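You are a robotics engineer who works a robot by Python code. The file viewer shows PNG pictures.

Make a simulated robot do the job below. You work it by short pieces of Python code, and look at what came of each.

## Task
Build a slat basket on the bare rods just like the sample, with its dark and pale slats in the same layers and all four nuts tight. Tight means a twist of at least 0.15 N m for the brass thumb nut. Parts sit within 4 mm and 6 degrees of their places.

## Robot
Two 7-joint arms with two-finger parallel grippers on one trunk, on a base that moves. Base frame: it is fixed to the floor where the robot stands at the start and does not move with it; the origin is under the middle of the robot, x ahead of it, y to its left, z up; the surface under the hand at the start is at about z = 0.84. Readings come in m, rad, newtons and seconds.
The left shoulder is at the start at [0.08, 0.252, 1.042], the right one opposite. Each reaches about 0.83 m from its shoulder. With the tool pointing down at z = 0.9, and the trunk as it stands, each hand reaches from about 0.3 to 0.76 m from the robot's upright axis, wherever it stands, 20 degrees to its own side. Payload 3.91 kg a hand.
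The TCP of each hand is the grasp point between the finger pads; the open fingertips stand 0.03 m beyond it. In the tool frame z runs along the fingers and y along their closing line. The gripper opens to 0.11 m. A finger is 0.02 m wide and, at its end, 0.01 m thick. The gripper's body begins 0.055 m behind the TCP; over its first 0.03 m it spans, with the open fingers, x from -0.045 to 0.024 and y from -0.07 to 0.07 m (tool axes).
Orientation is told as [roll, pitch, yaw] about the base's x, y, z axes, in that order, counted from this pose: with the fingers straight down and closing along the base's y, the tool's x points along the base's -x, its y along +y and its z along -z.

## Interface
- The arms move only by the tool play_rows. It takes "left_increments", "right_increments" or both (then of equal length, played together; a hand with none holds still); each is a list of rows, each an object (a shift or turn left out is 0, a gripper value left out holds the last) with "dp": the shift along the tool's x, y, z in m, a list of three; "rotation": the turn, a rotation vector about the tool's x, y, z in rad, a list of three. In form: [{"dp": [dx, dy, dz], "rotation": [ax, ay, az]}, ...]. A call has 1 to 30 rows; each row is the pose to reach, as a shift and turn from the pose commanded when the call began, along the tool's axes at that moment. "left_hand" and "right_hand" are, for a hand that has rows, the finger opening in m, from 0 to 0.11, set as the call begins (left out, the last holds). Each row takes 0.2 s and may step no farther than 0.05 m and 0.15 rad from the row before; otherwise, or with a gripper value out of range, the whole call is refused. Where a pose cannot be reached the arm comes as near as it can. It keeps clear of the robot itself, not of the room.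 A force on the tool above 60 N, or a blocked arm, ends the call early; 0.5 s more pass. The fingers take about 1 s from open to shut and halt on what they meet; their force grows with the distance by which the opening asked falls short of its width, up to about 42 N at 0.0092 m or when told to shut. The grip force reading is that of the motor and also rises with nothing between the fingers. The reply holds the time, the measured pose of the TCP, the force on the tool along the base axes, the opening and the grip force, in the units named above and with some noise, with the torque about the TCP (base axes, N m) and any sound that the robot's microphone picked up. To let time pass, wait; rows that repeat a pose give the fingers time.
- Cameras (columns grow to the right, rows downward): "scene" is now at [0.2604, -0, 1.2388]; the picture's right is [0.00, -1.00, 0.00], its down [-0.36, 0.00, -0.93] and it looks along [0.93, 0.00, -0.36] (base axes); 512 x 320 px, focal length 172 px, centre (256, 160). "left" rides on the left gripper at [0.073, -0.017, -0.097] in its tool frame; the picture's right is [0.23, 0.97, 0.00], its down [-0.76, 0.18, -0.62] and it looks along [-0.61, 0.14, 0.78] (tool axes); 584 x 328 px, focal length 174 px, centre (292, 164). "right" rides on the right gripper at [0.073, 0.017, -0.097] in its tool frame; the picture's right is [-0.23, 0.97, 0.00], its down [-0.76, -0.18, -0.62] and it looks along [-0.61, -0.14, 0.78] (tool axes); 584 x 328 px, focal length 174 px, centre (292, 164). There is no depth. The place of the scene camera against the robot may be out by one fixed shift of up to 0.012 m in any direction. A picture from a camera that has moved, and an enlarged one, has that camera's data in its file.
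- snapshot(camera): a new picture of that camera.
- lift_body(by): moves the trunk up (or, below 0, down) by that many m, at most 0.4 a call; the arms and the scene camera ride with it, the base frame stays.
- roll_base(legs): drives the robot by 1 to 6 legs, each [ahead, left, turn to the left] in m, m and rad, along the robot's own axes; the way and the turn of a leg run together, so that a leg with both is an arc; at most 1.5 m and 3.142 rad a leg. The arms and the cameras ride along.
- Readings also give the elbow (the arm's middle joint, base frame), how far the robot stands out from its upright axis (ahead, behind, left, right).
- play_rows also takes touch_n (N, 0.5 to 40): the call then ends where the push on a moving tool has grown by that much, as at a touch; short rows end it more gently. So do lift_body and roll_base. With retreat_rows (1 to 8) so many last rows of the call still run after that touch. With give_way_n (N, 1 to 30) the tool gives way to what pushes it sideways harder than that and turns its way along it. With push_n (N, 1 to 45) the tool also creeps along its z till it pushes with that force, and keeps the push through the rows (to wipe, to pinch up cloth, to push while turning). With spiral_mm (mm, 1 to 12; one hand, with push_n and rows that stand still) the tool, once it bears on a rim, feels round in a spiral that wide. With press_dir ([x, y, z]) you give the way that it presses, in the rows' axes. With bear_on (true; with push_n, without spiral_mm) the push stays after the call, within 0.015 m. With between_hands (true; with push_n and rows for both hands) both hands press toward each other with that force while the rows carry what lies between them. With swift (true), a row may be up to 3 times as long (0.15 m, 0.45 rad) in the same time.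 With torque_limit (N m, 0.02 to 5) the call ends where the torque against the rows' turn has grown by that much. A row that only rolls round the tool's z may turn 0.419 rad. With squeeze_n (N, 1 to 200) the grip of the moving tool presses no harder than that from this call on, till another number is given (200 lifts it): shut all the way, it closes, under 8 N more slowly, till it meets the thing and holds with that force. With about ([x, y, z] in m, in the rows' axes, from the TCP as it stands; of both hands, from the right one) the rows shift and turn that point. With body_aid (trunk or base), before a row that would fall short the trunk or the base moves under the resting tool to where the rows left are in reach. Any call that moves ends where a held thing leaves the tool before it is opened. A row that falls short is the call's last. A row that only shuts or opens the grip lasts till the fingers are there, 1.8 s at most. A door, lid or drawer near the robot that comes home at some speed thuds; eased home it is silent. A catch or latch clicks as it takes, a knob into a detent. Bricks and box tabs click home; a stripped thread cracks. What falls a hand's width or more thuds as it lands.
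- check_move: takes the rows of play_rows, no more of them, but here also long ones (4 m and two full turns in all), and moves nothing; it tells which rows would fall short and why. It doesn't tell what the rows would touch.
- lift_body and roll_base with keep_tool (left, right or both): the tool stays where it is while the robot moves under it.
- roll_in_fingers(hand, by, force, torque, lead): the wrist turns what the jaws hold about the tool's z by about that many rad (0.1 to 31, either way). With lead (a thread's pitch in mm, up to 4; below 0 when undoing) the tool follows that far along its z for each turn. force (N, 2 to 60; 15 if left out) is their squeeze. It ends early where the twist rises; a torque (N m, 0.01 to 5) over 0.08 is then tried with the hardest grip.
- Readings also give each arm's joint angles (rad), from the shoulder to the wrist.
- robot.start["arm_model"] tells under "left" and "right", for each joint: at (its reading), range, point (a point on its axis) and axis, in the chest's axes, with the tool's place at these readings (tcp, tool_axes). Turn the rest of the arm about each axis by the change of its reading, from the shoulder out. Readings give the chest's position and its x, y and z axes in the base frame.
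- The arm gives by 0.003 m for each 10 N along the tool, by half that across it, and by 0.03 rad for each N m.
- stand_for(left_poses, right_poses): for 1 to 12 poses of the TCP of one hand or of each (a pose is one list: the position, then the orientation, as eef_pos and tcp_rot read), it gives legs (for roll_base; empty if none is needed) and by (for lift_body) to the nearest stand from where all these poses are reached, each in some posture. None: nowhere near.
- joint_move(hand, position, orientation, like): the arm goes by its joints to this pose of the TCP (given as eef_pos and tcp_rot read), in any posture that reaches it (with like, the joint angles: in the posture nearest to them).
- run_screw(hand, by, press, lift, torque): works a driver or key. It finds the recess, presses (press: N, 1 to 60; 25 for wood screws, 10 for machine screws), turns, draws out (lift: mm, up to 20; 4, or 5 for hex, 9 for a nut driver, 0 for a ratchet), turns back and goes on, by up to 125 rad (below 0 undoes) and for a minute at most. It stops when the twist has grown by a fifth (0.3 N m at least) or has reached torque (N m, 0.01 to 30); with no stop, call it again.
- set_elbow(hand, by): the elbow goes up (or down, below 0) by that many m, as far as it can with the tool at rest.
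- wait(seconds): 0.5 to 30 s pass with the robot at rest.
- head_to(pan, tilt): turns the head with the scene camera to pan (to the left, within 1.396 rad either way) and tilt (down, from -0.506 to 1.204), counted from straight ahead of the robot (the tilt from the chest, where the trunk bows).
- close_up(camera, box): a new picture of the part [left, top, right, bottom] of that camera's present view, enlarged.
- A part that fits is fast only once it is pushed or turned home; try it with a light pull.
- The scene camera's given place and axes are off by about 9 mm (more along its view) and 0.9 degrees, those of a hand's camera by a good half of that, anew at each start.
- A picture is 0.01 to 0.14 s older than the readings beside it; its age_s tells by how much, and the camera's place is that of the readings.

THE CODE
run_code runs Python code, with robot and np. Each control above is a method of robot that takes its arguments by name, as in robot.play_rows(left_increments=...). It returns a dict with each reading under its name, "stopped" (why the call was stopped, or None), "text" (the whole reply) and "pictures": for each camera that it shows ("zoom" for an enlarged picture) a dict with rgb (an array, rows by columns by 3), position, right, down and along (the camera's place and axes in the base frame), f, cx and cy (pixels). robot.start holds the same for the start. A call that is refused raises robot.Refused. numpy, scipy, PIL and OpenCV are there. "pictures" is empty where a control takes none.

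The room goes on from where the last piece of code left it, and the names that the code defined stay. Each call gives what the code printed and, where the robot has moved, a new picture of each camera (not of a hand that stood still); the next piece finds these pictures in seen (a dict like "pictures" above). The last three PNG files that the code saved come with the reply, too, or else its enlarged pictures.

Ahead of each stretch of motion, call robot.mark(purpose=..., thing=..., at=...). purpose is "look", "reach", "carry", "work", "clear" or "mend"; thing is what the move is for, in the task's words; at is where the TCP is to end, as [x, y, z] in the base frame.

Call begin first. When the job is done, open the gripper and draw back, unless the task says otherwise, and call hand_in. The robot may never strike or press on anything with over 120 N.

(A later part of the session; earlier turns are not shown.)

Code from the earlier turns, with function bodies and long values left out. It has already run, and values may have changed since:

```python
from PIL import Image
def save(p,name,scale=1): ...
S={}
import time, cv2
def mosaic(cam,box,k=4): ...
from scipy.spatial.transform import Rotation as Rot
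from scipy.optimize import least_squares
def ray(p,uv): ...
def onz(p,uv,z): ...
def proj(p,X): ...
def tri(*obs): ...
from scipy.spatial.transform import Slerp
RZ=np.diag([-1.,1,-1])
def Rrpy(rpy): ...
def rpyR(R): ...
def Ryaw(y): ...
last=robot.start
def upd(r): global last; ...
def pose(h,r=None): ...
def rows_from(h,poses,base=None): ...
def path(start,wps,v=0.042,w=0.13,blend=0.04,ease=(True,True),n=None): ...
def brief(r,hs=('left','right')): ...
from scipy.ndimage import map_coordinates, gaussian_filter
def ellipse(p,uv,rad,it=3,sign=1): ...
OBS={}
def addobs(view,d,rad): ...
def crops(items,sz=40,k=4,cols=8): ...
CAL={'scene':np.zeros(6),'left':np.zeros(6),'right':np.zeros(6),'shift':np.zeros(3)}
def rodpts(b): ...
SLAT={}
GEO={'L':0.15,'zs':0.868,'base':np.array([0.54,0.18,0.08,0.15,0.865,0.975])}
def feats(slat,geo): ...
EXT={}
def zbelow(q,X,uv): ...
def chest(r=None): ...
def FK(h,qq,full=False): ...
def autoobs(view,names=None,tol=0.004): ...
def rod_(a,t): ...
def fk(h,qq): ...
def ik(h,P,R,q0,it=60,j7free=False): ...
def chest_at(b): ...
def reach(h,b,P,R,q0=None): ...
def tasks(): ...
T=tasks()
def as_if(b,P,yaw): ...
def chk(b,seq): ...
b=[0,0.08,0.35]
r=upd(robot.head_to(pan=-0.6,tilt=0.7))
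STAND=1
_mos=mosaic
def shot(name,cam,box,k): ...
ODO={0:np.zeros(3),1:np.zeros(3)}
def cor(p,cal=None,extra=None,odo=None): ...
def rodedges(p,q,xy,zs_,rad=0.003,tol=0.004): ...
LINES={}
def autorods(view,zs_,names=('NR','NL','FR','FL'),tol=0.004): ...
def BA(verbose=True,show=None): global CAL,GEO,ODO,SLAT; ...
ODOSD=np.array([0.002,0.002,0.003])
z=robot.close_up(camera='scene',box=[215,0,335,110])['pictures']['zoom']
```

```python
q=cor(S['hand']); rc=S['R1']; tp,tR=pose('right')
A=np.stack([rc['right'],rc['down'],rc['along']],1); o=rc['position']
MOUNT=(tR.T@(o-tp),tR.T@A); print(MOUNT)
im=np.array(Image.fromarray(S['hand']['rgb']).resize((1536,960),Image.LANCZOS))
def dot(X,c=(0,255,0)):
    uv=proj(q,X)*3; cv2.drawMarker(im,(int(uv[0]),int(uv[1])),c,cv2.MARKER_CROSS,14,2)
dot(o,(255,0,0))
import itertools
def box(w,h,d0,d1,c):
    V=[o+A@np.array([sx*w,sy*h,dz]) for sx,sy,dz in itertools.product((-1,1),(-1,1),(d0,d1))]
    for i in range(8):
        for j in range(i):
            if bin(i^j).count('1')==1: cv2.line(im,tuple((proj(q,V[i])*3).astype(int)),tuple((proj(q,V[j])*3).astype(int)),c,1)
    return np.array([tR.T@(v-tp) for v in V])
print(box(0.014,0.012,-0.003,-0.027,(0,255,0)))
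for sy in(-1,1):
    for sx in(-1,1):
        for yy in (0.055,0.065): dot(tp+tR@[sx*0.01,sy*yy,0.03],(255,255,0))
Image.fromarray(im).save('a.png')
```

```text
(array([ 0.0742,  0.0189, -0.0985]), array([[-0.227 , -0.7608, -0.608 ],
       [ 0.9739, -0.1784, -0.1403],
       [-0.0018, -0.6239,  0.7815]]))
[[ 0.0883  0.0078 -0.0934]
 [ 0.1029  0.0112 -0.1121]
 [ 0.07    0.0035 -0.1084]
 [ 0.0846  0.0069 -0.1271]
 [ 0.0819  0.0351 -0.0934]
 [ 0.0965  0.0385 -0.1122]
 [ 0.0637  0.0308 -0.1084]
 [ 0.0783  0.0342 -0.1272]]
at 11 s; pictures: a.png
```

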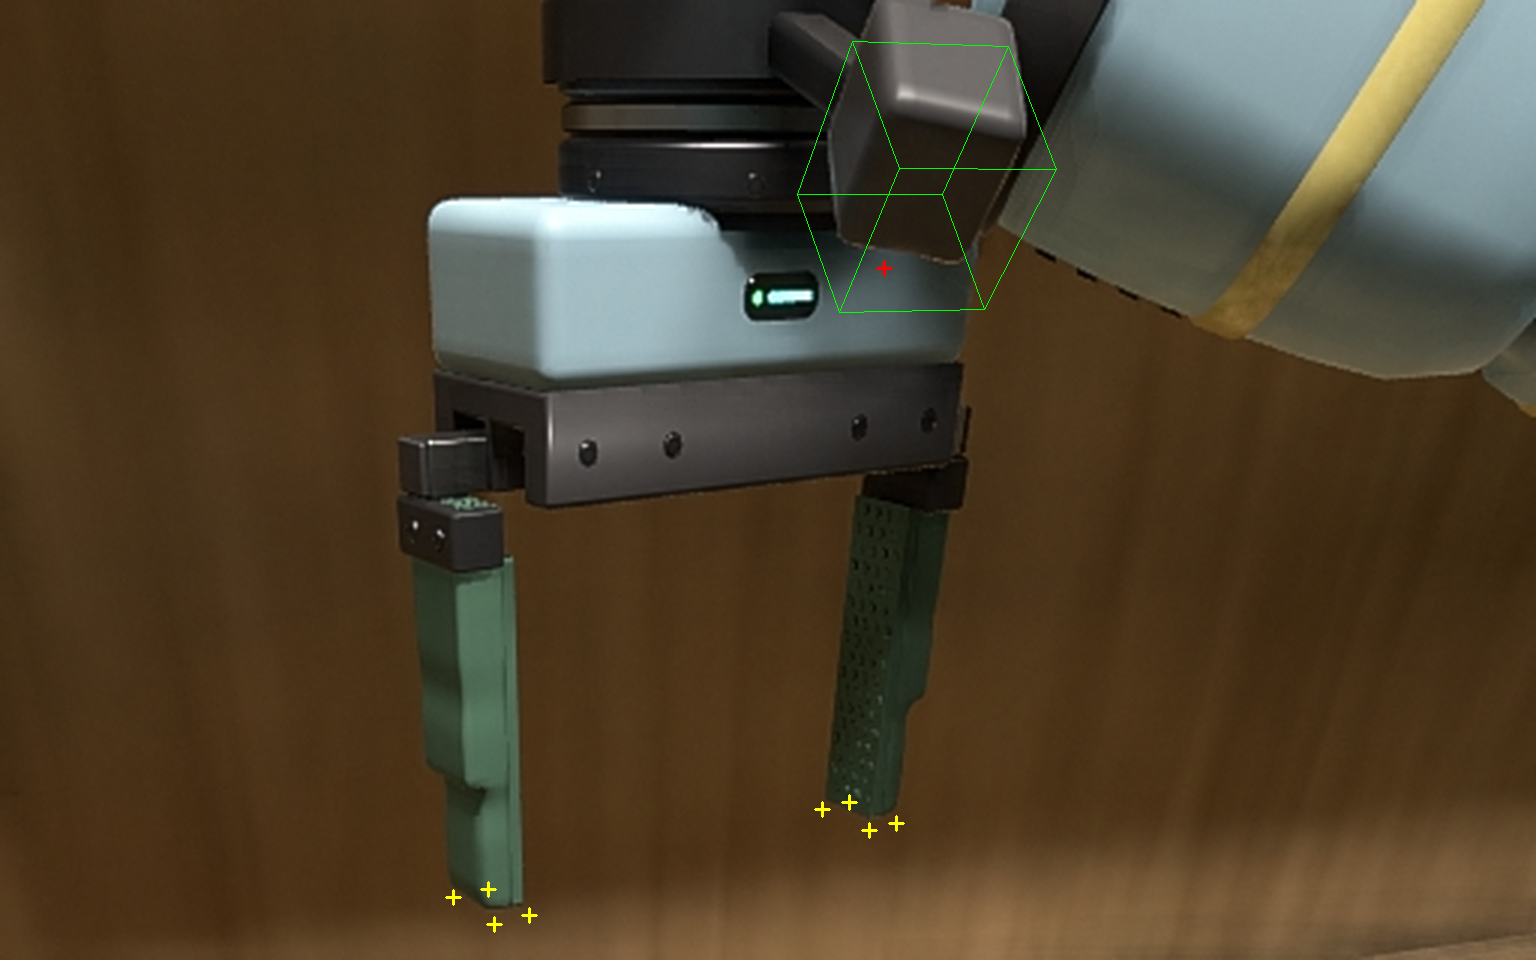

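```python
def camA(p):
    U,_,V=np.linalg.svd(np.stack([p['right'],p['down'],p['along']],1)); return U@V
def mount(p,pos,rot):
    R=Rrpy(rot); return R.T@(p['position']-np.array(pos)),Rot.from_matrix(R.T@camA(p)).as_rotvec()
st=robot.start
print('R0',S['R0']['position'],*mount(S['R0'],st['right_eef_pos'],st['right_tcp_rot']))
print('R1',S['R1']['position'],*mount(S['R1'],last['right_eef_pos'],last['right_tcp_rot']))
print('L0',S['L0']['position'],*mount(S['L0'],st['left_eef_pos'],st['left_tcp_rot']))
print('L1',S['L1']['position'],*mount(S['L1'],[0.4697, 0.4592, 1.0871],[-0.003, 0.003, 0.141]))
p=robot.snapshot(camera='left')['pictures']['left']; print('L2',p['position'],*mount(p,last['left_eef_pos'],last['left_tcp_rot']))
for i in range(3): print(robot.snapshot(camera='right')['pictures']['right']['position'])
P,RR=FK('right',last['right_joint angles']); cp,cR=chest(); print(cp+cR@P,last['right_eef_pos'],cR)
```

```text
R0 [ 0.4686 -0.2788  1.1835] [ 0.0754  0.0187 -0.0965] [-0.4764 -0.6066  1.7255]
R1 [ 0.5384 -0.0154  1.1842] [ 0.0742  0.0189 -0.0985] [-0.4806 -0.6023  1.7237]
L0 [0.2753 0.0936 1.2611] [ 0.0736 -0.016  -0.0981] [-0.5639 -0.4506  1.2887]
L1 [0.3998 0.4325 1.1858] [ 0.0733 -0.0169 -0.0984] [-0.5685 -0.4523  1.287 ]
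L2 [0.2214 0.6246 1.1876] [ 0.0729 -0.0152 -0.0992] [-0.567  -0.4495  1.2874]
[ 0.5384 -0.0154  1.1842]
[ 0.5384 -0.0154  1.1842]
[ 0.5384 -0.0154  1.1842]
[ 0.614  -0.0081  1.0859] [0.6144, -0.007, 1.0856] [[ 0.78   -0.3529  0.5169]
 [ 0.2941  0.9357  0.1949]
 [-0.5524  0.      0.8336]]
at 11 s; pictures: none, as the robot has not moved
```

```python
def go(wps,hand=None,h='right',check=True,v=0.042,w=0.14,blend=0.04,ease=(True,True),n=None,hold=0,**kw):
    pl=path(pose(h),wps,v=v,w=w,blend=blend,ease=ease,n=n); pl+= [pl[-1]]*hold
    rows=rows_from(h,pl); assert len(rows)<=30,len(rows)
    if check:
        t=robot.check_move(**{h+'_increments':rows})['text']
        if 'every row is in reach' not in t: raise RuntimeError(t)
    a={h+'_increments':rows}
    if hand is not None: a[h+'_hand']=hand
    r=upd(robot.play_rows(**a,**kw)); brief(r,(h,)); return r
def grasp_pose(s,yaw_near,off=0.010,z=0.885):
    x,y,a=SLAT[s]; a=a+np.pi*np.round((yaw_near-a)/np.pi); R=Ryaw(a)
    return np.array([x,y,z])+off*R[:,0],R
gp,gR=grasp_pose('d1',-1.2); print(gp)
robot.mark(purpose='reach',thing='dark slat for layer 1',at=gp.round(3).tolist())
r=go([(gp+[0,0,0.045],gR)],hand=0.034)
shot('R2','right',[0,0,584,246],4); print(len(autoobs('R2',tol=0.005)))
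Image.fromarray(S['R2']['rgb']).resize((1752,738),Image.LANCZOS).save('a.png')
print(mount(S['R2'],last['right_eef_pos'],last['right_tcp_rot']))
```

```text
[ 0.4402 -0.1539  0.885 ]
t 14.3 stopped: None
  right pos [0.4397, -0.1535, 0.9304] rot [0.004, 0.001, -1.188] F [-0.1, 1.2, -0.2] M [0.01, -0.03, 0.0] w 0.0338 gf 0.0 q [2.433, 1.552, -1.52, 2.405, -1.325, 1.778, -0.71]
  | right joints allow a turn about the tool's z of: [3.665, -2.269]
  chest [0.0605, 0.1017, 1.0491] base [0.0015, 0.0808, 0.361]
10
(array([ 0.0745,  0.0165, -0.0981]), array([-0.476 , -0.605 ,  1.7271]))
at 14 s; pictures: scene, right, a.png
```

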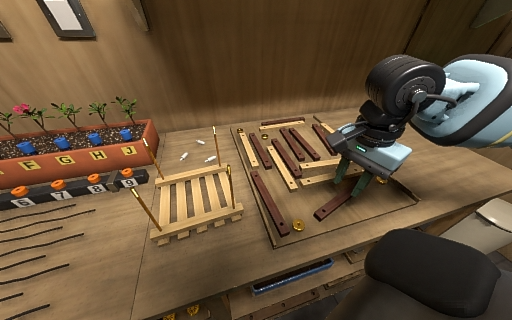

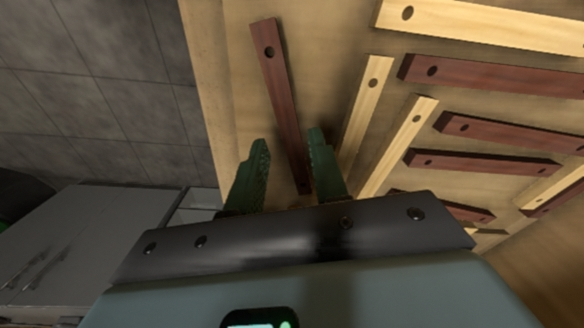

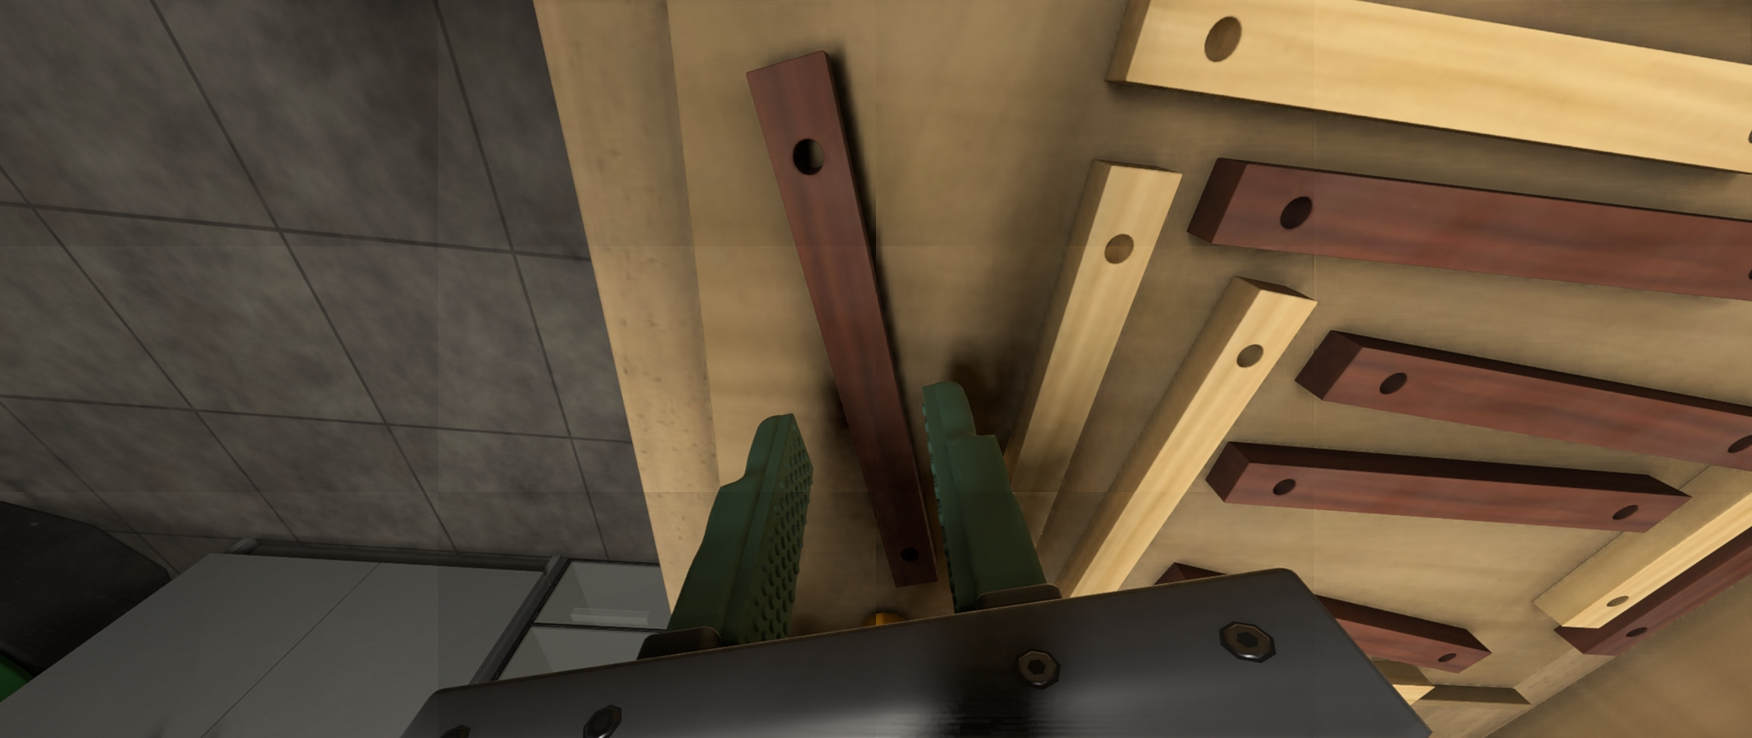

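```python
import inspect
EXTSD=np.r_[[0.0007]*3,[0.0012]*3]
def BA(verbose=True,show=None):
    global CAL,SLAT,GEO,ODO
    views=list(OBS); sl=list(SLAT); st=list(ODO)
    x0=np.r_[CAL['scene'],CAL['left'],CAL['right'],CAL['shift'],GEO['L'],GEO['zs'],GEO['base'],np.concatenate([SLAT[s] for s in sl]),np.concatenate([ODO[s] for s in st]),np.concatenate([EXT.get(v,np.zeros(6)) for v in views])]
    def un(x):
        cal={'scene':x[:6],'left':x[6:12],'right':x[12:18],'shift':x[18:21]}; geo={'L':x[21],'zs':x[22],'base':x[23:29]}
        slat={s:x[29+3*i:32+3*i] for i,s in enumerate(sl)}; n=29+3*len(sl)
        odo={s:x[n+3*i:n+3*i+3] for i,s in enumerate(st)}; n+=3*len(st)
        return cal,geo,slat,odo,{v:x[n+6*i:n+6*i+6] for i,v in enumerate(views)}
    def res(x,rep=False):
        cal,geo,slat,odo,ext=un(x); F=feats(slat,geo); o=[]
        for v in views:
            ks=list(OBS[v]); q=cor(S[v],cal,ext[v],odo); msg=v
            if ks:
                X=np.array([F[k] for k in ks]); e=proj(q,X)-np.array([OBS[v][k] for k in ks]); pm=q['f']/((X-q['position'])@q['along'])
                sg=np.hypot(np.array([1.5 if k[0] in 'NF' else 0.2 for k in ks]),0.00004*pm); o.append((e/sg[:,None]).ravel())
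                msg+=' n%d rms %.2f worst %s %.2f'%(len(ks),np.sqrt((e**2).mean()),ks[np.abs(e).max(1).argmax()],np.abs(e).max())
            Ls=LINES.get(v)
            if Ls:
                X=np.array([[*F[l[0]+'t'][:2],l[1]] for l in Ls]); e=((proj(q,X)-np.array([l[2] for l in Ls]))*np.array([l[3] for l in Ls])).sum(1)
                o.append(e/0.5); msg+=' | rods n%d med %.2f max %.2f'%(len(Ls),np.median(np.abs(e)),np.abs(e).max())
            o.append(ext[v]/EXTSD)
            if rep and (show is None or v in show): print(msg,'ext',np.round(ext[v]*1000,2))
        o+=[cal['scene']/np.r_[.005,.005,.007,[.009]*3],cal['left']/np.r_[[.003]*3,[.005]*3],cal['right']/np.r_[[.003]*3,[.005]*3],cal['shift']/.006,[(geo['L']-geo['base'][3])/0.0001,(geo['L']-0.15)/0.0001]]
        o+=[odo[s]/(1e-6 if s==STAND else ODOSD) for s in st]
        return np.concatenate(o)
    so=least_squares(res,x0,loss='soft_l1',f_scale=1.5,x_scale=1e-3,max_nfev=40)
    CAL,GEO,SLAT,ODO,e=un(so.x); EXT.update(e)
    if verbose:
        res(so.x,True); sd=np.sqrt(np.diag(np.linalg.inv(so.jac.T@so.jac)))
        for k in CAL: print(k,np.round(CAL[k]*1000,2))
        print('odo',{k:np.round(v*1000,2) for k,v in ODO.items()})
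        print('L %.4f zs %.4f'%(GEO['L'],GEO['zs']),'base',GEO['base']); print('sd right',np.round(sd[12:18]*1000,2),'sd geo',np.round(sd[21:29]*1000,2))
print(list(OBS['R2']))
c,el,e,kf=ellipse(S['R2'],(808*4/3,157*4/3),24); print(c,el,e,kf); OBS['R2']['d1a']=c
c,el,e,kf=ellipse(S['R2'],(910*4/3,554*4/3),11); print(c,el,e,kf); OBS['R2']['d1b']=c
t0=time.time(); BA(); print(time.time()-t0)
F=feats(SLAT,GEO); tp,tR=pose('right')
print([tR.T@(F['d1'+e]-tp) for e in 'ab'])
q=cor(S['R2'],extra=EXT['R2']); print('cam in tool',tR.T@(q['position']-tp))
# finger pad edges in the tool frame
qt=dict(q); qt.update(position=tR.T@(q['position']-tp),right=tR.T@q['right'],down=tR.T@q['down'],along=tR.T@q['along'])
for uv in [(793,414),(813,468),(922,387)]: print(onz(qt,np.array(uv)*4/3,0.029))
```

```text
['d1a', 'd1b', 'd2b', 'd5a', 'd6a', 'd7a', 'd7b', 'd8b', 'p1a', 'p2a']
[1078.3339  209.2469] (41.87192916870117, 48.5960807800293, 167.64828491210938) 0.14635149972852546 0.8055555555555556
[1213.0722  739.4886] (18.243276596069336, 24.319108963012695, 90.13005065917969) 0.14973403094661467 1.0
Sc2 n36 rms 0.26 worst NRb 1.57 | rods n24 med 0.14 max 0.46 ext [-0.64 -0.12  0.2  -0.28  0.37 -0.19]
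L0 n23 rms 0.15 worst FLb 0.54 | rods n23 med 0.14 max 1.61 ext [ 0.11 -0.09 -0.24  0.89 -0.35 -0.75]
R0 n24 rms 0.45 worst FRb 3.08 | rods n2 med 0.12 max 0.22 ext [ 0.33  0.11  0.48  0.36 -0.17 -0.05]
L1 n7 rms 0.69 worst FLt 1.63 | rods n12 med 0.16 max 0.36 ext [-0.21  0.15  0.19 -0.55  0.73  0.64]
Sc1 n4 rms 0.35 worst NLb 0.76 | rods n12 med 0.09 max 0.33 ext [ 0.28  0.    0.22  0.03 -0.59 -0.14]
down n25 rms 0.07 worst p3b 0.22 | rods n23 med 0.12 max 1.67 ext [ 0.02  0.05 -0.39  1.04 -0.17 -0.1 ]
R1 n21 rms 0.07 worst d3b 0.22 | rods n11 med 0.19 max 0.60 ext [-0.36 -0.33 -0.38 -0.92 -0.94 -0.56]
Sc3 n27 rms 0.12 worst p3b 0.38 | rods n24 med 0.09 max 0.57 ext [ 0.22  0.21 -0.04 -0.13 -0.01 -0.01]
R2 n10 rms 0.14 worst d1b 0.42 ext [ 0.16  0.02 -0.03  1.59 -0.58  1.07]
scene [  4.48   1.8   -1.8    3.73  -4.06 -13.35]
left [ 1.96 -1.29  0.07  7.46  7.02 10.17]
right [ 1.32 -0.86 -1.88  6.86 10.12 -2.56]
shift [1.72 3.49 0.16]
odo {0: array([-0.3 ,  0.79,  0.06]), 1: array([ 0., -0., -0.])}
L 0.1500 zs 0.8670 base [0.5293 0.1842 0.1308 0.15   0.8688 0.9968]
sd right [0.7  1.43 1.73 0.87 1.36 1.57] sd geo [0.1  2.14 0.76 0.72 1.96 0.11 2.15 2.14]
6.064954042434692
[array([ 0.0647, -0.0013,  0.0635]), array([-0.0852, -0.0024,  0.0633])]
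cam in tool [ 0.0759  0.0184 -0.099 ]
[ 0.0102 -0.0195  0.029 ]
[-0.0088 -0.0196  0.029 ]
[0.0102 0.0169 0.029 ]
at 14 s; pictures: none, as the robot has not moved
```

```python
tp,tR=pose('right')
r=go([(tp+tR@[0,-0.0005,0]+[0,0,-0.046],Ryaw(last['right_tcp_rot'][2]-0.007))],v=0.025)
def grip(w,h='right',**kw):
    r=upd(robot.play_rows(**{h+'_increments':[{'dp':[0,0,0]}],h+'_hand':w},**kw)); brief(r,(h,)); return r
r=grip(0.0)
shot('R3','right',[146,0,438,246],4); save(S['R3'],'a.png')
```

```text
t 15.8 stopped: None
  right pos [0.4397, -0.1547, 0.8841] rot [0.001, 0.003, -1.2] F [0.6, -0.1, 0.7] M [0.02, 0.0, 0.01] w 0.0338 gf 0.1 q [2.323, 1.585, -1.587, 2.438, -1.459, 1.665, -0.724]
  | right joints allow a turn about the tool's z of: [3.665, -2.269]
  chest [0.0605, 0.1017, 1.0492] base [0.0015, 0.0808, 0.361]
t 16.3 stopped: None
  right pos [0.4396, -0.1548, 0.884] rot [-0.002, -0.004, -1.199] F [-1.3, 0.3, -1.5] M [0.03, 0.01, -0.02] w 0.0187 gf 42.1 q [2.321, 1.58, -1.585, 2.438, -1.459, 1.672, -0.719]
  | right joints allow a turn about the tool's z of: [3.665, -2.269]
  chest [0.0605, 0.1016, 1.0491] base [0.0015, 0.0808, 0.361]
at 16 s; pictures: scene, right, a.png
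```

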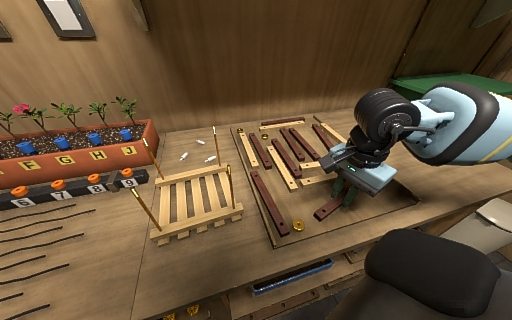

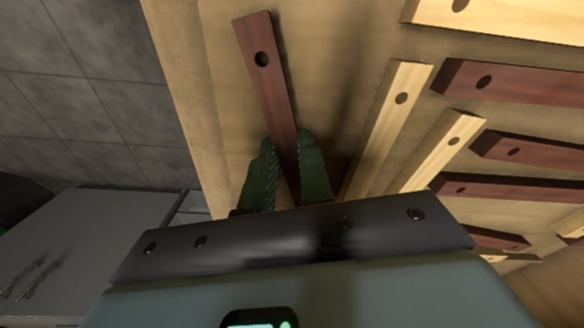

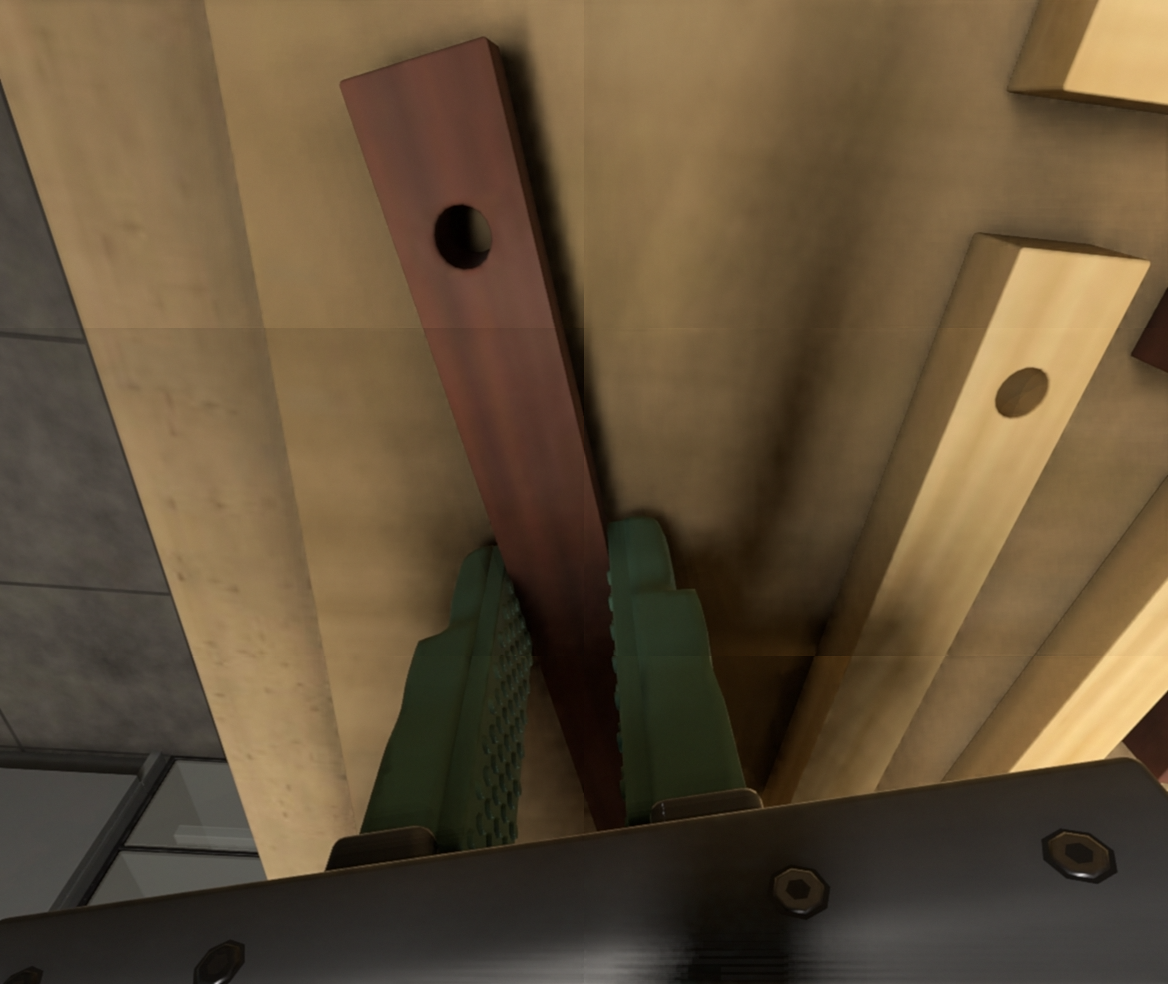

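```python
SIDES={'R':('NR','FR'),'L':('NL','FL'),'N':('NR','NL'),'F':('FR','FL')}
def place_pose(side,yaw_near,off=0.010,z=1.038):
    F=rodpts(GEO['base']); a,b=[F[n+'t'] for n in SIDES[side]]; th=np.arctan2(*(b-a)[1::-1]); th+=np.pi*np.round((yaw_near-th)/np.pi)
    R=Ryaw(th); m=(a+b)/2; return np.r_[m[:2],z]+off*R[:,0],R
def clearance(pl,held=True,w=0.02,off=0.01):
    """least distance between the rods and the held slat, fingers, body and camera along a path"""
    boxes=[((-0.01,-w/2-0.016,-0.055),(0.01,w/2+0.016,0.03)),((-0.045,-0.07,-0.2),(0.03,0.07,-0.055)),((0.06,0,-0.14),(0.108,0.04,-0.095))]
    if held: boxes.append(((-0.096-off,-0.01,0.0175),(0.096-off,0.01,0.034)))
    F=rodpts(GEO['base']); pts=np.array([[*F[n+'t'][:2],z] for n in('NR','NL','FR','FL') for z in np.linspace(0.87,GEO['base'][5],28)])
    out=[]
    for (p0,R0_),(p1,R1_) in zip(pl[:-1],pl[1:]):
        sl=Slerp([0,1],Rot.from_matrix([R0_,R1_])); m=9
        for t in np.linspace(0,1,6):
            X=(pts-(p0+(p1-p0)*t))@sl(t).as_matrix()
            for lo,hi in boxes: m=min(m,np.linalg.norm(np.maximum(0,np.maximum(np.array(lo)-X,X-np.array(hi))),axis=1).min())
        out.append(m)
    return np.round(np.array(out)*1000)
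tp,tR=pose('right'); pp,pR=place_pose('L',0.13); print(pp)
wps=[(tp+[0,0,0.07],tR),([0.475,-0.04,1.06],Ryaw(-0.6)),(pp+[0,0,0.022],pR),(pp,pR)]
print(clearance([pose('right')]+path(pose('right'),wps,w=0.14)))
robot.mark(purpose='carry',thing='dark slat, layer 1 left',at=[round(pp[0],3),round(pp[1],3),0.902])
r=go(wps)
shot('R4','right',[0,0,584,246],4); Image.fromarray(S['R4']['rgb']).resize((1752,738),Image.LANCZOS).save('a.png')
shot('Sc4','scene',[90,60,260,273],6); save(S['Sc4'],'b.png')
```

```text
[0.5096 0.2572 1.038 ]
[142. 142. 142. 141. 138. 122. 106.  85.  58.  33.  29.  29.  32.  36.  27.  15.   7.]
t 20.2 stopped: None
  right pos [0.5095, 0.2554, 1.0405] rot [0.005, 0.001, 0.128] F [0.2, -0.9, -0.2] M [0.0, -0.03, 0.02] w 0.0187 gf 42.3 q [2.498, 0.161, -1.494, 1.276, -1.278, 1.784, -1.749]
  | right joints allow a turn about the tool's z of: [5.061, -1.222]
  chest [0.0588, 0.1007, 1.0505] base [0.0015, 0.0808, 0.361]
at 20 s; pictures: scene, right, a.png, b.png
```

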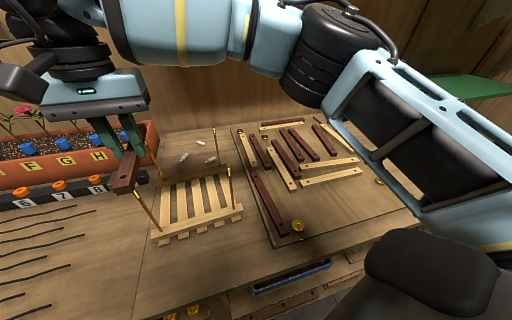

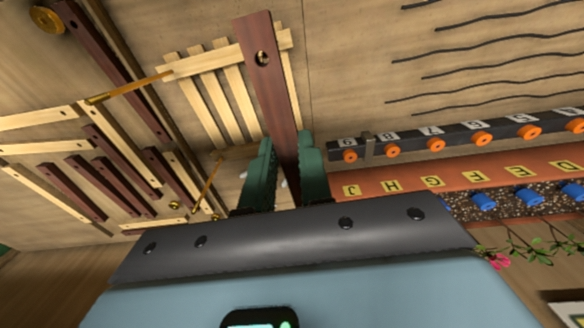

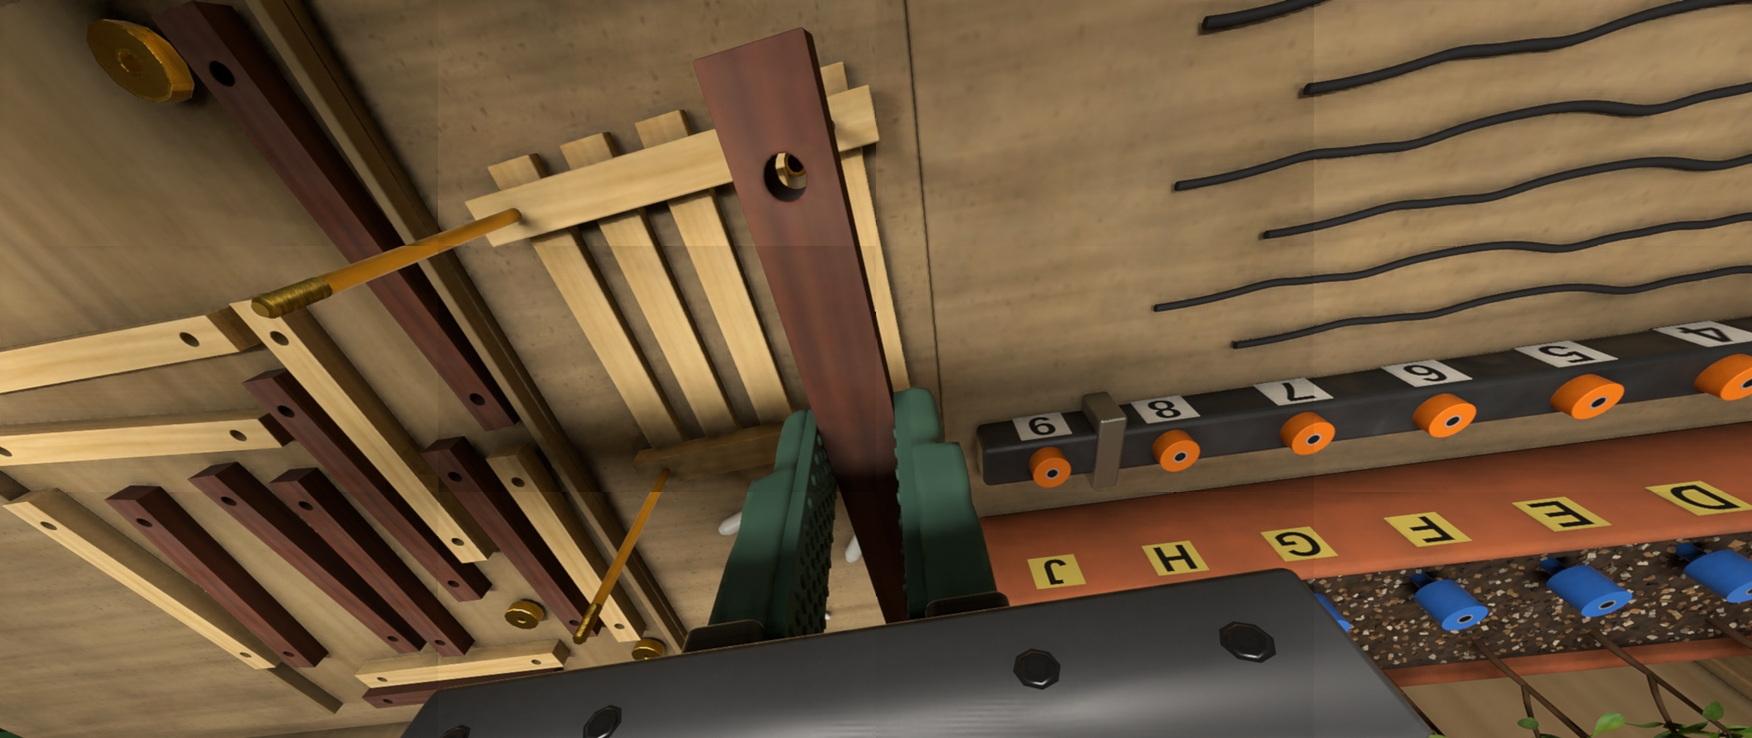

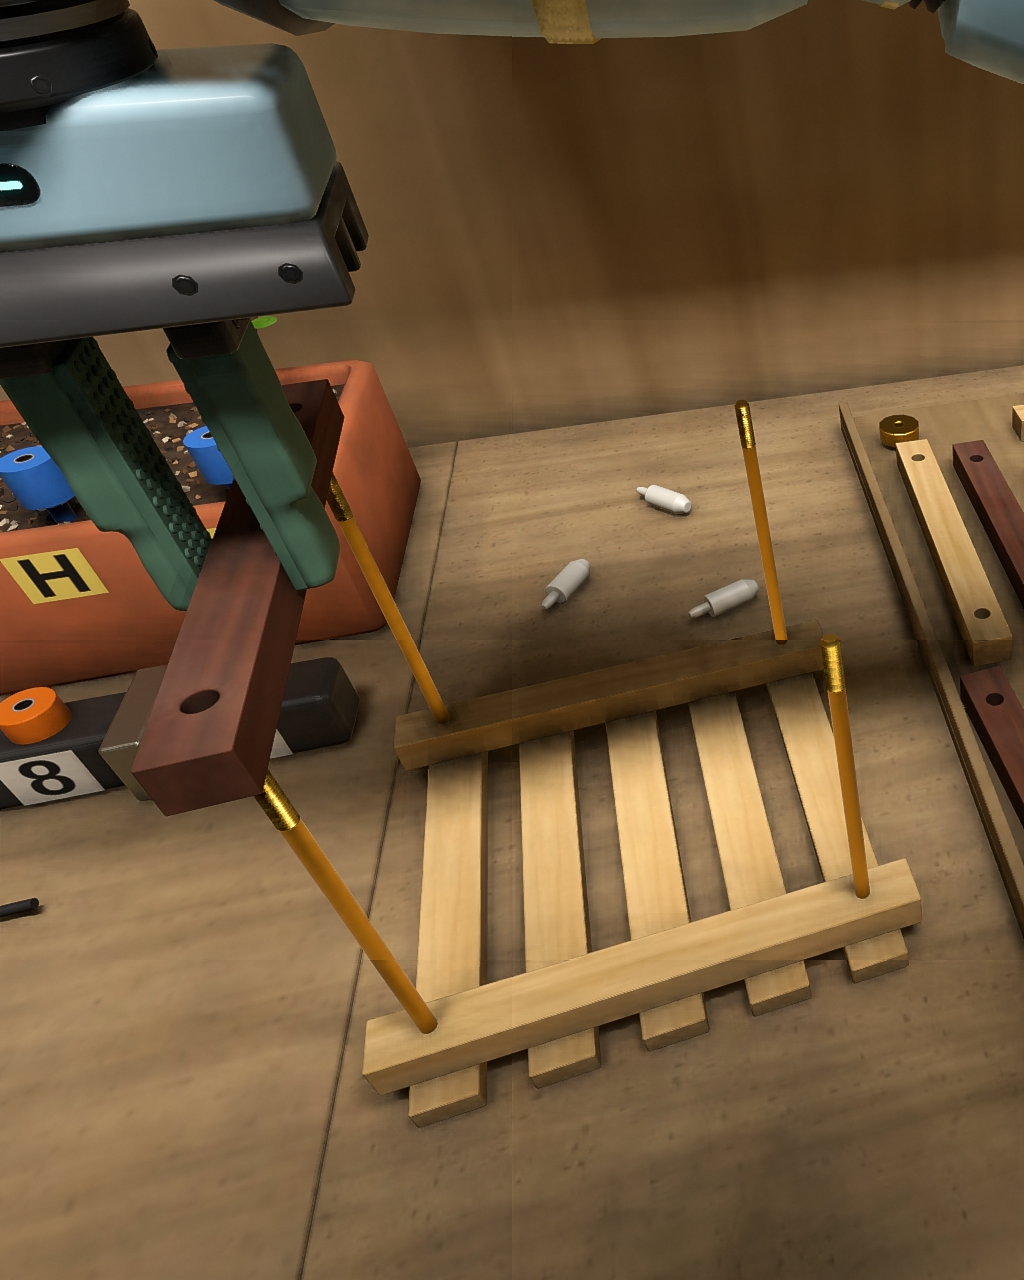

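```python
GONE={'d1'}
def left_names(): return [s+e for s in SLAT if s not in GONE for e in 'ab']
for v in('R4','Sc4'):
    print(v,list(autoobs(v,left_names(),tol=0.004)))
    print(len(autorods(v,np.arange(0.88,0.97,0.012),tol=0.003)))
BA(show=['R4','Sc4','R2','R1','Sc3'])
DIM=np.array([0.0955,0.00975,0.016,0.00415])  # half length, half width, height, hole radius
def hand_boxes(w,m=0.002):
    B=[((-0.011,s*(w/2-0.0005),-0.055),(0.011,s*(w/2+0.017),0.031)) for s in(-1,1)]
    B=[(np.minimum(a,b)-[m,0,m],np.maximum(a,b)+[m,0,m]) for a,b in map(lambda x:(np.array(x[0]),np.array(x[1])),B)]
    B.append((np.array([-0.047,-0.072,-0.2]),np.array([0.026,0.072,-0.053]))); return B
def hits(o,X,lo,hi):
    d=X-o; d=np.where(np.abs(d)<1e-9,1e-9,d); t0=(lo-o)/d; t1=(hi-o)/d
    tn=np.minimum(t0,t1).max(1); tf=np.maximum(t0,t1).min(1); return (tn<tf)&(tf>0)&(tn<1.0)
def slat_pts(dim):
    """sample points, tangents, the two face normals; origin in the middle of the top face"""
    hl,hw,h,r=dim; P=[];Tn=[];N1=[];N2=[];K=[]
    for sy in(-1,1):
        for z,nz in((0,1),(-h,-1)):
            for f in np.linspace(-0.96,0.96,33): P.append([f*hl,sy*hw,z]);Tn.append([1,0,0]);N1.append([0,sy,0]);N2.append([0,0,nz]);K.append(0)
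    for sx in(-1,1):
        for z,nz in((0,1),(-h,-1)):
            for f in np.linspace(-0.75,0.75,7): P.append([sx*hl,f*hw,z]);Tn.append([0,1,0]);N1.append([sx,0,0]);N2.append([0,0,nz]);K.append(1)
        for sy in(-1,1):
            for f in np.linspace(0.2,0.8,4): P.append([sx*hl,sy*hw,-f*h]);Tn.append([0,0,1]);N1.append([sx,0,0]);N2.append([0,sy,0]);K.append(2)
        for t in np.arange(24)*np.pi/12: P.append([sx*0.075+r*np.cos(t),r*np.sin(t),0]);Tn.append([-np.sin(t),np.cos(t),0]);N1.append([0,0,1]);N2.append([0,0,1]);K.append(3)
    return [np.array(x,float) for x in(P,Tn,N1,N2,K)]
def logim(p):
    if 'log' not in p: p['log']=cv2.GaussianBlur(np.log(p['rgb'].astype(np.float32)+12),(0,0),0.7)
    return p['log']
def search(p,q,X,Tg,rng,minc=0.035):
    """strongest colour edge along the normals of projected points; rng in m"""
    L=logim(p); H,W=L.shape[:2]; a=proj(q,X); t=proj(q,X+1e-4*Tg)-a; tl=np.linalg.norm(t,axis=1); t/=tl[:,None]; n=np.c_[-t[:,1],t[:,0]]
    w=(X-q['position'])@q['along']; R=np.maximum(rng*q['f']/np.maximum(w,0.02),2.0)
    u=np.linspace(-1,1,61)[None,:]*R[:,None]
    def samp(du):
        o=0
        for s in(-1.2,0,1.2):
            pts=a[:,None,:]-0.5+(u+du)[...,None]*n[:,None,:]+s*t[:,None,:]
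            o=o+cv2.remap(L,pts[...,0].astype(np.float32),pts[...,1].astype(np.float32),cv2.INTER_LINEAR,borderMode=cv2.BORDER_REPLICATE)
        return o/3
    d=samp(0.9)-samp(-0.9); g=np.sqrt((d**2).mean(2)+3*((d-d.mean(2,keepdims=True))**2).mean(2))
    pk=np.zeros_like(g); pk[:,1:-1]=np.where((g[:,1:-1]>=g[:,2:])&(g[:,1:-1]>=g[:,:-2]),g[:,1:-1],0)
    i=(np.sqrt(pk)*np.exp(-0.7*np.linspace(-1,1,61)**2)).argmax(1); j=np.arange(len(X)); i=np.clip(i,1,59)
    den=g[j,i-1]-2*g[j,i]+g[j,i+1]; fr=np.where(den<-1e-9,0.5*(g[j,i-1]-g[j,i+1])/np.minimum(den,-1e-9),0)
    off=u[j,i]+np.clip(fr,-1,1)*R/30
    ok=(pk[j,i]>minc)&(w>0.02)&(a[:,0]>R+3)&(a[:,0]<W-R-3)&(a[:,1]>R+3)&(a[:,1]<H-R-3)
    return a+off[:,None]*n,n,ok
def rod_sil(o,xy,zlo):
    zt=GEO['base'][5]; zs_=np.r_[np.arange(zt-0.003,zt-0.0175,-0.002),np.arange(zt-0.025,zlo,-0.006)]; zs_=zs_[zs_>zlo]
    rad=np.where(zs_>zt-0.02,RT,RS); d=(xy-o[:2]); D=np.linalg.norm(d); d=d/D; s=np.array([-d[1],d[0]]); out=[]
    for sg in(-1,1):
        k=np.minimum(rad/D,0.99); out.append(np.c_[xy+(sg*rad*np.sqrt(1-k*k))[:,None]*s-(rad*k)[:,None]*d,zs_])
    return np.vstack(out)
RT,RS=0.003,0.00258
RN=('NR','NL','FR','FL')
STACK={n:0.869 for n in RN}; PLACED=[]
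def fit_slat(views,p0,R0_,fitdim=False,draw=True,w=0.0187,rngs=(0.003,0.002,0.001,0.0006,0.0005)):
    tp,tR=pose('right'); nv=len(views); b0=GEO['base'].copy()
    x=np.r_[np.zeros(6),np.zeros(3),DIM,np.concatenate([EXT.get(v,np.zeros(6)) for v in views])]
    def un(x):
        b=b0.copy(); b[:3]+=x[6:9]
        return p0+x[:3],Rot.from_rotvec(x[3:6]).as_matrix()@R0_,b,x[9:13],[cor(S[v],extra=x[13+6*i:19+6*i]) for i,v in enumerate(views)]
    F=feats(SLAT,GEO); HB=hand_boxes(w)
    for rng in rngs:
        p,R,b,dim,qs=un(x); P,Tg,N1,N2,K=slat_pts(dim); X=p+P@R.T; RP=rodpts(b); ob=[]
        def occ(o,X,slat):
            m=np.zeros(len(X),bool)
            for lo,hi in HB: m|=hits((o-tp)@tR,(X-tp)@tR,lo,hi)
            if slat:
                for pp_,RR in [(p,R)]+PLACED: m|=hits((o-pp_)@RR,(X-pp_)@RR,np.array([-0.097,-0.011,-0.017]),np.array([0.097,0.011,0.001]))
            return m
        for v,q in zip(views,qs):
            o=q['position']; dv=o-X; dv/=np.linalg.norm(dv,axis=1)[:,None]; c1=((N1@R.T)*dv).sum(1); c2=((N2@R.T)*dv).sum(1)
            vis=(np.maximum(c1,c2)>0.15)&~occ(o,X,False)&~((np.minimum(c1,c2)>-0.02)&(np.minimum(c1,c2)<0.06))
            m,n,ok=search(S[v],q,X,Tg@R.T,rng); ok&=vis; rods=[]
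            for nm in RN:
                Y=rod_sil(o,RP[nm+'t'][:2],STACK[nm]+0.004)
                m2,n2,ok2=search(S[v],q,Y,np.tile([0,0,1.],(len(Y),1)),min(rng,0.002)); ok2&=~occ(o,Y,True)
                if np.linalg.norm(RP[nm+'t'][:2]-o[:2])<0.04: ok2[:]=False
                ok2&=np.roll(ok2,len(Y)//2); rods.append((nm,m2,n2,ok2))
            ob.append((m,n,ok,rods))
        def res(x,rep=False):
            p,R,b,dim,qs=un(x); X=p+slat_P(dim)@R.T; RP=rodpts(b); o=[]
            for i,(v,q,(m,n,ok,rods)) in enumerate(zip(views,qs,ob)):
                pm=q['f']/((X[ok]-q['position'])@q['along']); e=((proj(q,X[ok])-m[ok])*n[ok]).sum(1); o.append(e/np.hypot(0.4,0.00012*pm)); msg='%s slat n%d med %.2f;'%(v,ok.sum(),np.median(np.abs(e)) if len(e) else 0)
                for nm,m2,n2,ok2 in rods:
                    if ok2.any():
                        Y=rod_sil(q['position'],RP[nm+'t'][:2],STACK[nm]+0.004); e=((proj(q,Y[ok2])-m2[ok2])*n2[ok2]).sum(1); o.append(e/0.6); msg+=' %s n%d %.2f'%(nm,ok2.sum(),np.median(np.abs(e)))
                ks=[k for k in OBS.get(v,{}) if k[0] in 'dp']
                if ks:
                    e=proj(q,np.array([F[k] for k in ks]))-np.array([OBS[v][k] for k in ks]); o.append(e.ravel()/0.35); msg+='; holes n%d %.2f'%(len(ks),np.median(np.abs(e)))
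                o.append(x[13+6*i:19+6*i]/EXTSD)
                if rep: print(msg,'ext',np.round(x[13+6*i:19+6*i]*1000,1))
            o+=[x[:3]/0.003,x[3:6]/0.03,x[6:9]/[0.001,0.001,0.007],(x[9:13]-DIM)/(0.001 if fitdim else 1e-5)]
            return np.concatenate(o)
        so=least_squares(res,x,loss='cauchy',f_scale=1.2,x_scale=1e-3,max_nfev=25); x=so.x
    res(x,True); p,R,b,dim,qs=un(x)
    def errs(x):
        p,R,b,_,_=un(x); RP=rodpts(b); o=[]
        for sx in(-1,1):
            h=p+R@[sx*0.075,0,-DIM[2]]; nm=min(RN,key=lambda n:np.linalg.norm(RP[n+'t'][:2]-h[:2])); o.append(h-RP[nm+'t'])
        return np.ravel(o)
    e=errs(x); J=np.array([(errs(x+1e-6*np.eye(len(x))[i])-e)/1e-6 for i in range(len(x))]).T; sd=np.sqrt(np.diag(J@np.linalg.pinv(so.jac.T@so.jac)@J.T))
    print('hole - tip mm',np.round(e*1000,2),'sd',np.round(sd*1000,2),'base moved',np.round(x[6:9]*1000,2))
    print('slat in tool',np.round(tR.T@(p-tp)*1000,2),'rot',np.round(Rot.from_matrix((tR@RZ).T@R).as_rotvec(),4),'world rpy',np.round(Rot.from_matrix(R).as_euler('xyz'),4),'dim',np.round(dim*1000,2) if fitdim else '')
    if draw:
        ims=[]
        for v,q,(m,n,ok,rods) in zip(views,qs,ob):
            im=S[v]['rgb'].copy(); X=p+slat_P(dim)@R.T; U=proj(q,X[ok])
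            for u in U: cv2.circle(im,tuple(np.round(u-0.5).astype(int)),1,(0,255,0),-1)
            for nm,m2,n2,ok2 in rods:
                for u in proj(q,rod_sil(q['position'],rodpts(b)[nm+'t'][:2],STACK[nm]+0.004))[ok2]: cv2.circle(im,tuple(np.round(u-0.5).astype(int)),1,(0,120,255),-1)
            x0,y0=np.maximum(U.min(0).astype(int)-90,0); x1,y1=U.max(0).astype(int)+90; im=im[y0:y1,x0:x1]
            ims.append(cv2.resize(im,None,fx=640/max(im.shape),fy=640/max(im.shape),interpolation=cv2.INTER_AREA))
        Hh=max(i.shape[0] for i in ims); Image.fromarray(np.hstack([np.pad(i,((0,Hh-i.shape[0]),(0,4),(0,0))) for i in ims])).save('fit.png')
    return dict(p=p,R=R,b=b,dim=dim,e=e.reshape(2,3),sd=sd,qs=qs,x=x)
_P0=slat_pts(np.zeros(4))[0]; _PD=[slat_pts(np.eye(4)[i])[0]-_P0 for i in range(4)]
def slat_P(dim): return _P0+sum(d*k for d,k in zip(dim,_PD))
tp,tR=pose('right')
f=fit_slat(['R4','Sc4'],tp+tR@[-0.010,-0.001,0.0175],tR@RZ,fitdim=True)
```

```text
R4 ['d2a', 'd2b', 'd3a', 'd3b', 'd4a', 'd5a', 'd5b', 'd6a', 'd6b', 'd7a', 'd7b', 'd8b', 'p1a', 'p2a', 'p3a', 'p3b', 'p4a', 'p4b', 'p5a', 'p5b', 'p6a', 'p6b']
16
Sc4 ['d3b', 'd4b', 'p4a', 'p4b']
31
R1 n21 rms 0.07 worst d3b 0.21 | rods n11 med 0.19 max 0.62 ext [-0.31 -0.67 -0.6  -0.68 -0.61 -0.57]
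Sc3 n27 rms 0.12 worst p3b 0.37 | rods n24 med 0.12 max 0.58 ext [ 0.12  0.09 -0.06 -0.1  -0.03 -0.06]
R2 n10 rms 0.15 worst d1b 0.43 ext [ 0.13 -0.04 -0.22  1.83 -0.74  1.06]
R4 n22 rms 0.07 worst d8b 0.18 | rods n16 med 0.19 max 2.23 ext [-0.04  0.43  0.66 -0.77 -0.5  -0.02]
Sc4 n4 rms 0.08 worst p4a 0.13 | rods n31 med 0.10 max 0.53 ext [ 0.13  0.05  0.04 -0.08  0.16  0.07]
scene [  4.37   1.74  -1.67   3.62  -4.23 -13.54]
left [ 1.95 -1.23  0.14  7.52  7.16 10.08]
right [ 1.51 -0.66 -1.92  6.63 10.   -2.89]
shift [1.73 3.31 0.21]
odo {0: array([-0.26,  0.59,  0.05]), 1: array([ 0., -0., -0.])}
L 0.1500 zs 0.8670 base [0.5294 0.184  0.131  0.15   0.8688 0.9968]
sd right [0.66 1.42 1.72 0.72 1.16 1.34] sd geo [0.1  2.13 0.67 0.7  1.61 0.1  2.14 2.13]
R4 slat n32 med 0.53; NR n50 0.73 FR n44 0.66; holes n22 0.04 ext [-0.1  0.5  0.8 -0.6 -0.6 -0.1]
Sc4 slat n50 med 0.52; NR n50 0.19 NL n40 0.22 FR n50 0.34 FL n22 0.84; holes n4 0.07 ext [ 0.  -0.2  0.2  0.3  0.2  0.3]
hole - tip mm [-0.64 -2.71 10.63 -0.65 -2.64 10.83] sd [0.18 0.14 0.3  0.18 0.14 0.28] base moved [-0.13 -0.1   0.22]
slat in tool [-9.28 -2.49 17.02] rot [ 0.0836 -0.0022  0.0038] world rpy [ 0.0886 -0.0013  0.1317] dim [93.93 10.02 15.58  5.05]
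at 20 s; pictures: fit.png
```

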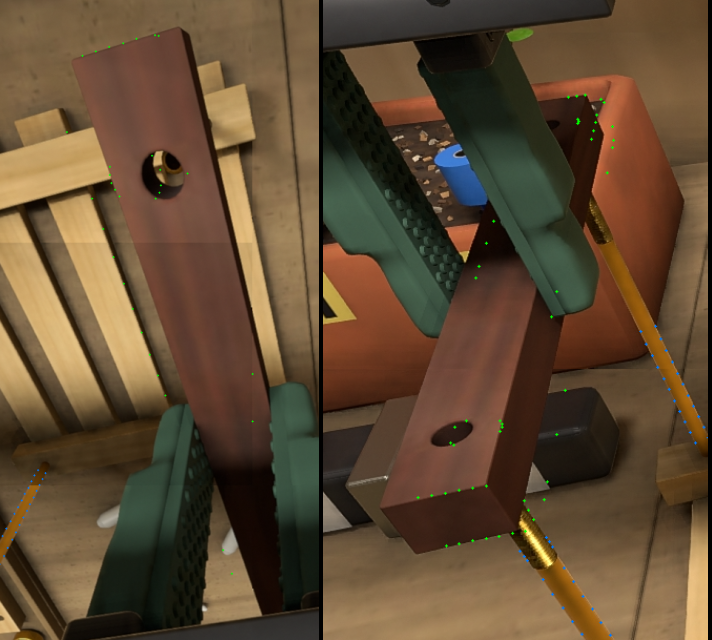

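```python
qa,qb=cor(S['R4'],extra=EXT['R4']),cor(S['Sc4'],extra=EXT['Sc4'])
ca=ellipse(S['R4'],(785*4/3,176*4/3),32); cb=ellipse(S['Sc4'],(199,701),22); print(ca,cb)
Hn,e=tri((qa,ca[0]),(qb,cb[0])); F=feats(SLAT,GEO); print(Hn,e,F['NLt'],tR.T@(Hn-tp))
for a,b in [((694,61),(233,750)),((805,28),(131,773))]: print(tri((qa,np.array(a)*4/3),(qb,b)))
print(onz(qb,(293,406),Hn[2]),F['FLt'])
p0=Hn-tR[:,0]*0.075
f=fit_slat(['R4','Sc4'],p0,tR@RZ,fitdim=True,rngs=(0.002,0.0015,0.001,0.0006,0.0005))
```

```text
(array([1047.7506,  237.4365]), (56.89931869506836, 64.78153991699219, 155.94085693359375), 0.2969172205663208, np.float64(0.7083333333333334)) (array([199.7621, 701.8412]), (19.534717559814453, 42.72444152832031, 67.68302154541016), 0.13612292128210182, np.float64(0.9861111111111112))
[0.4451 0.2495 1.0232] [0.0001 0.0001] [0.4453 0.2486 0.9968] [0.0646 0.0023 0.0174]
(array([0.4268, 0.2372, 1.0229]), array([0.0002, 0.0002]))
(array([0.4243, 0.2569, 1.023 ]), array([0.0001, 0.0001]))
[0.5946 0.2677 1.0232] [0.594  0.2682 0.9968]
R4 slat n67 med 0.17; NR n50 0.78 FR n44 0.79; holes n22 0.04 ext [-0.1  0.4  0.8 -0.4 -0.6 -0.1]
Sc4 slat n101 med 0.13; NR n50 0.20 NL n42 0.23 FR n50 0.34 FL n22 0.82; holes n4 0.06 ext [-0.1 -0.   0.  -0.3 -0.   0.5]
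hole - tip mm [-0.06  1.01 10.25 -0.09  1.16  9.55] sd [0.12 0.11 0.26 0.13 0.09 0.22] base moved [-0.15  0.    0.46]
slat in tool [-10.39   2.62  17.81] rot [-0.0012  0.0036  0.0044] world rpy [0.0038 0.0046 0.1325] dim [95.03  9.96 15.35  4.  ]
at 20 s; pictures: fit.png
```

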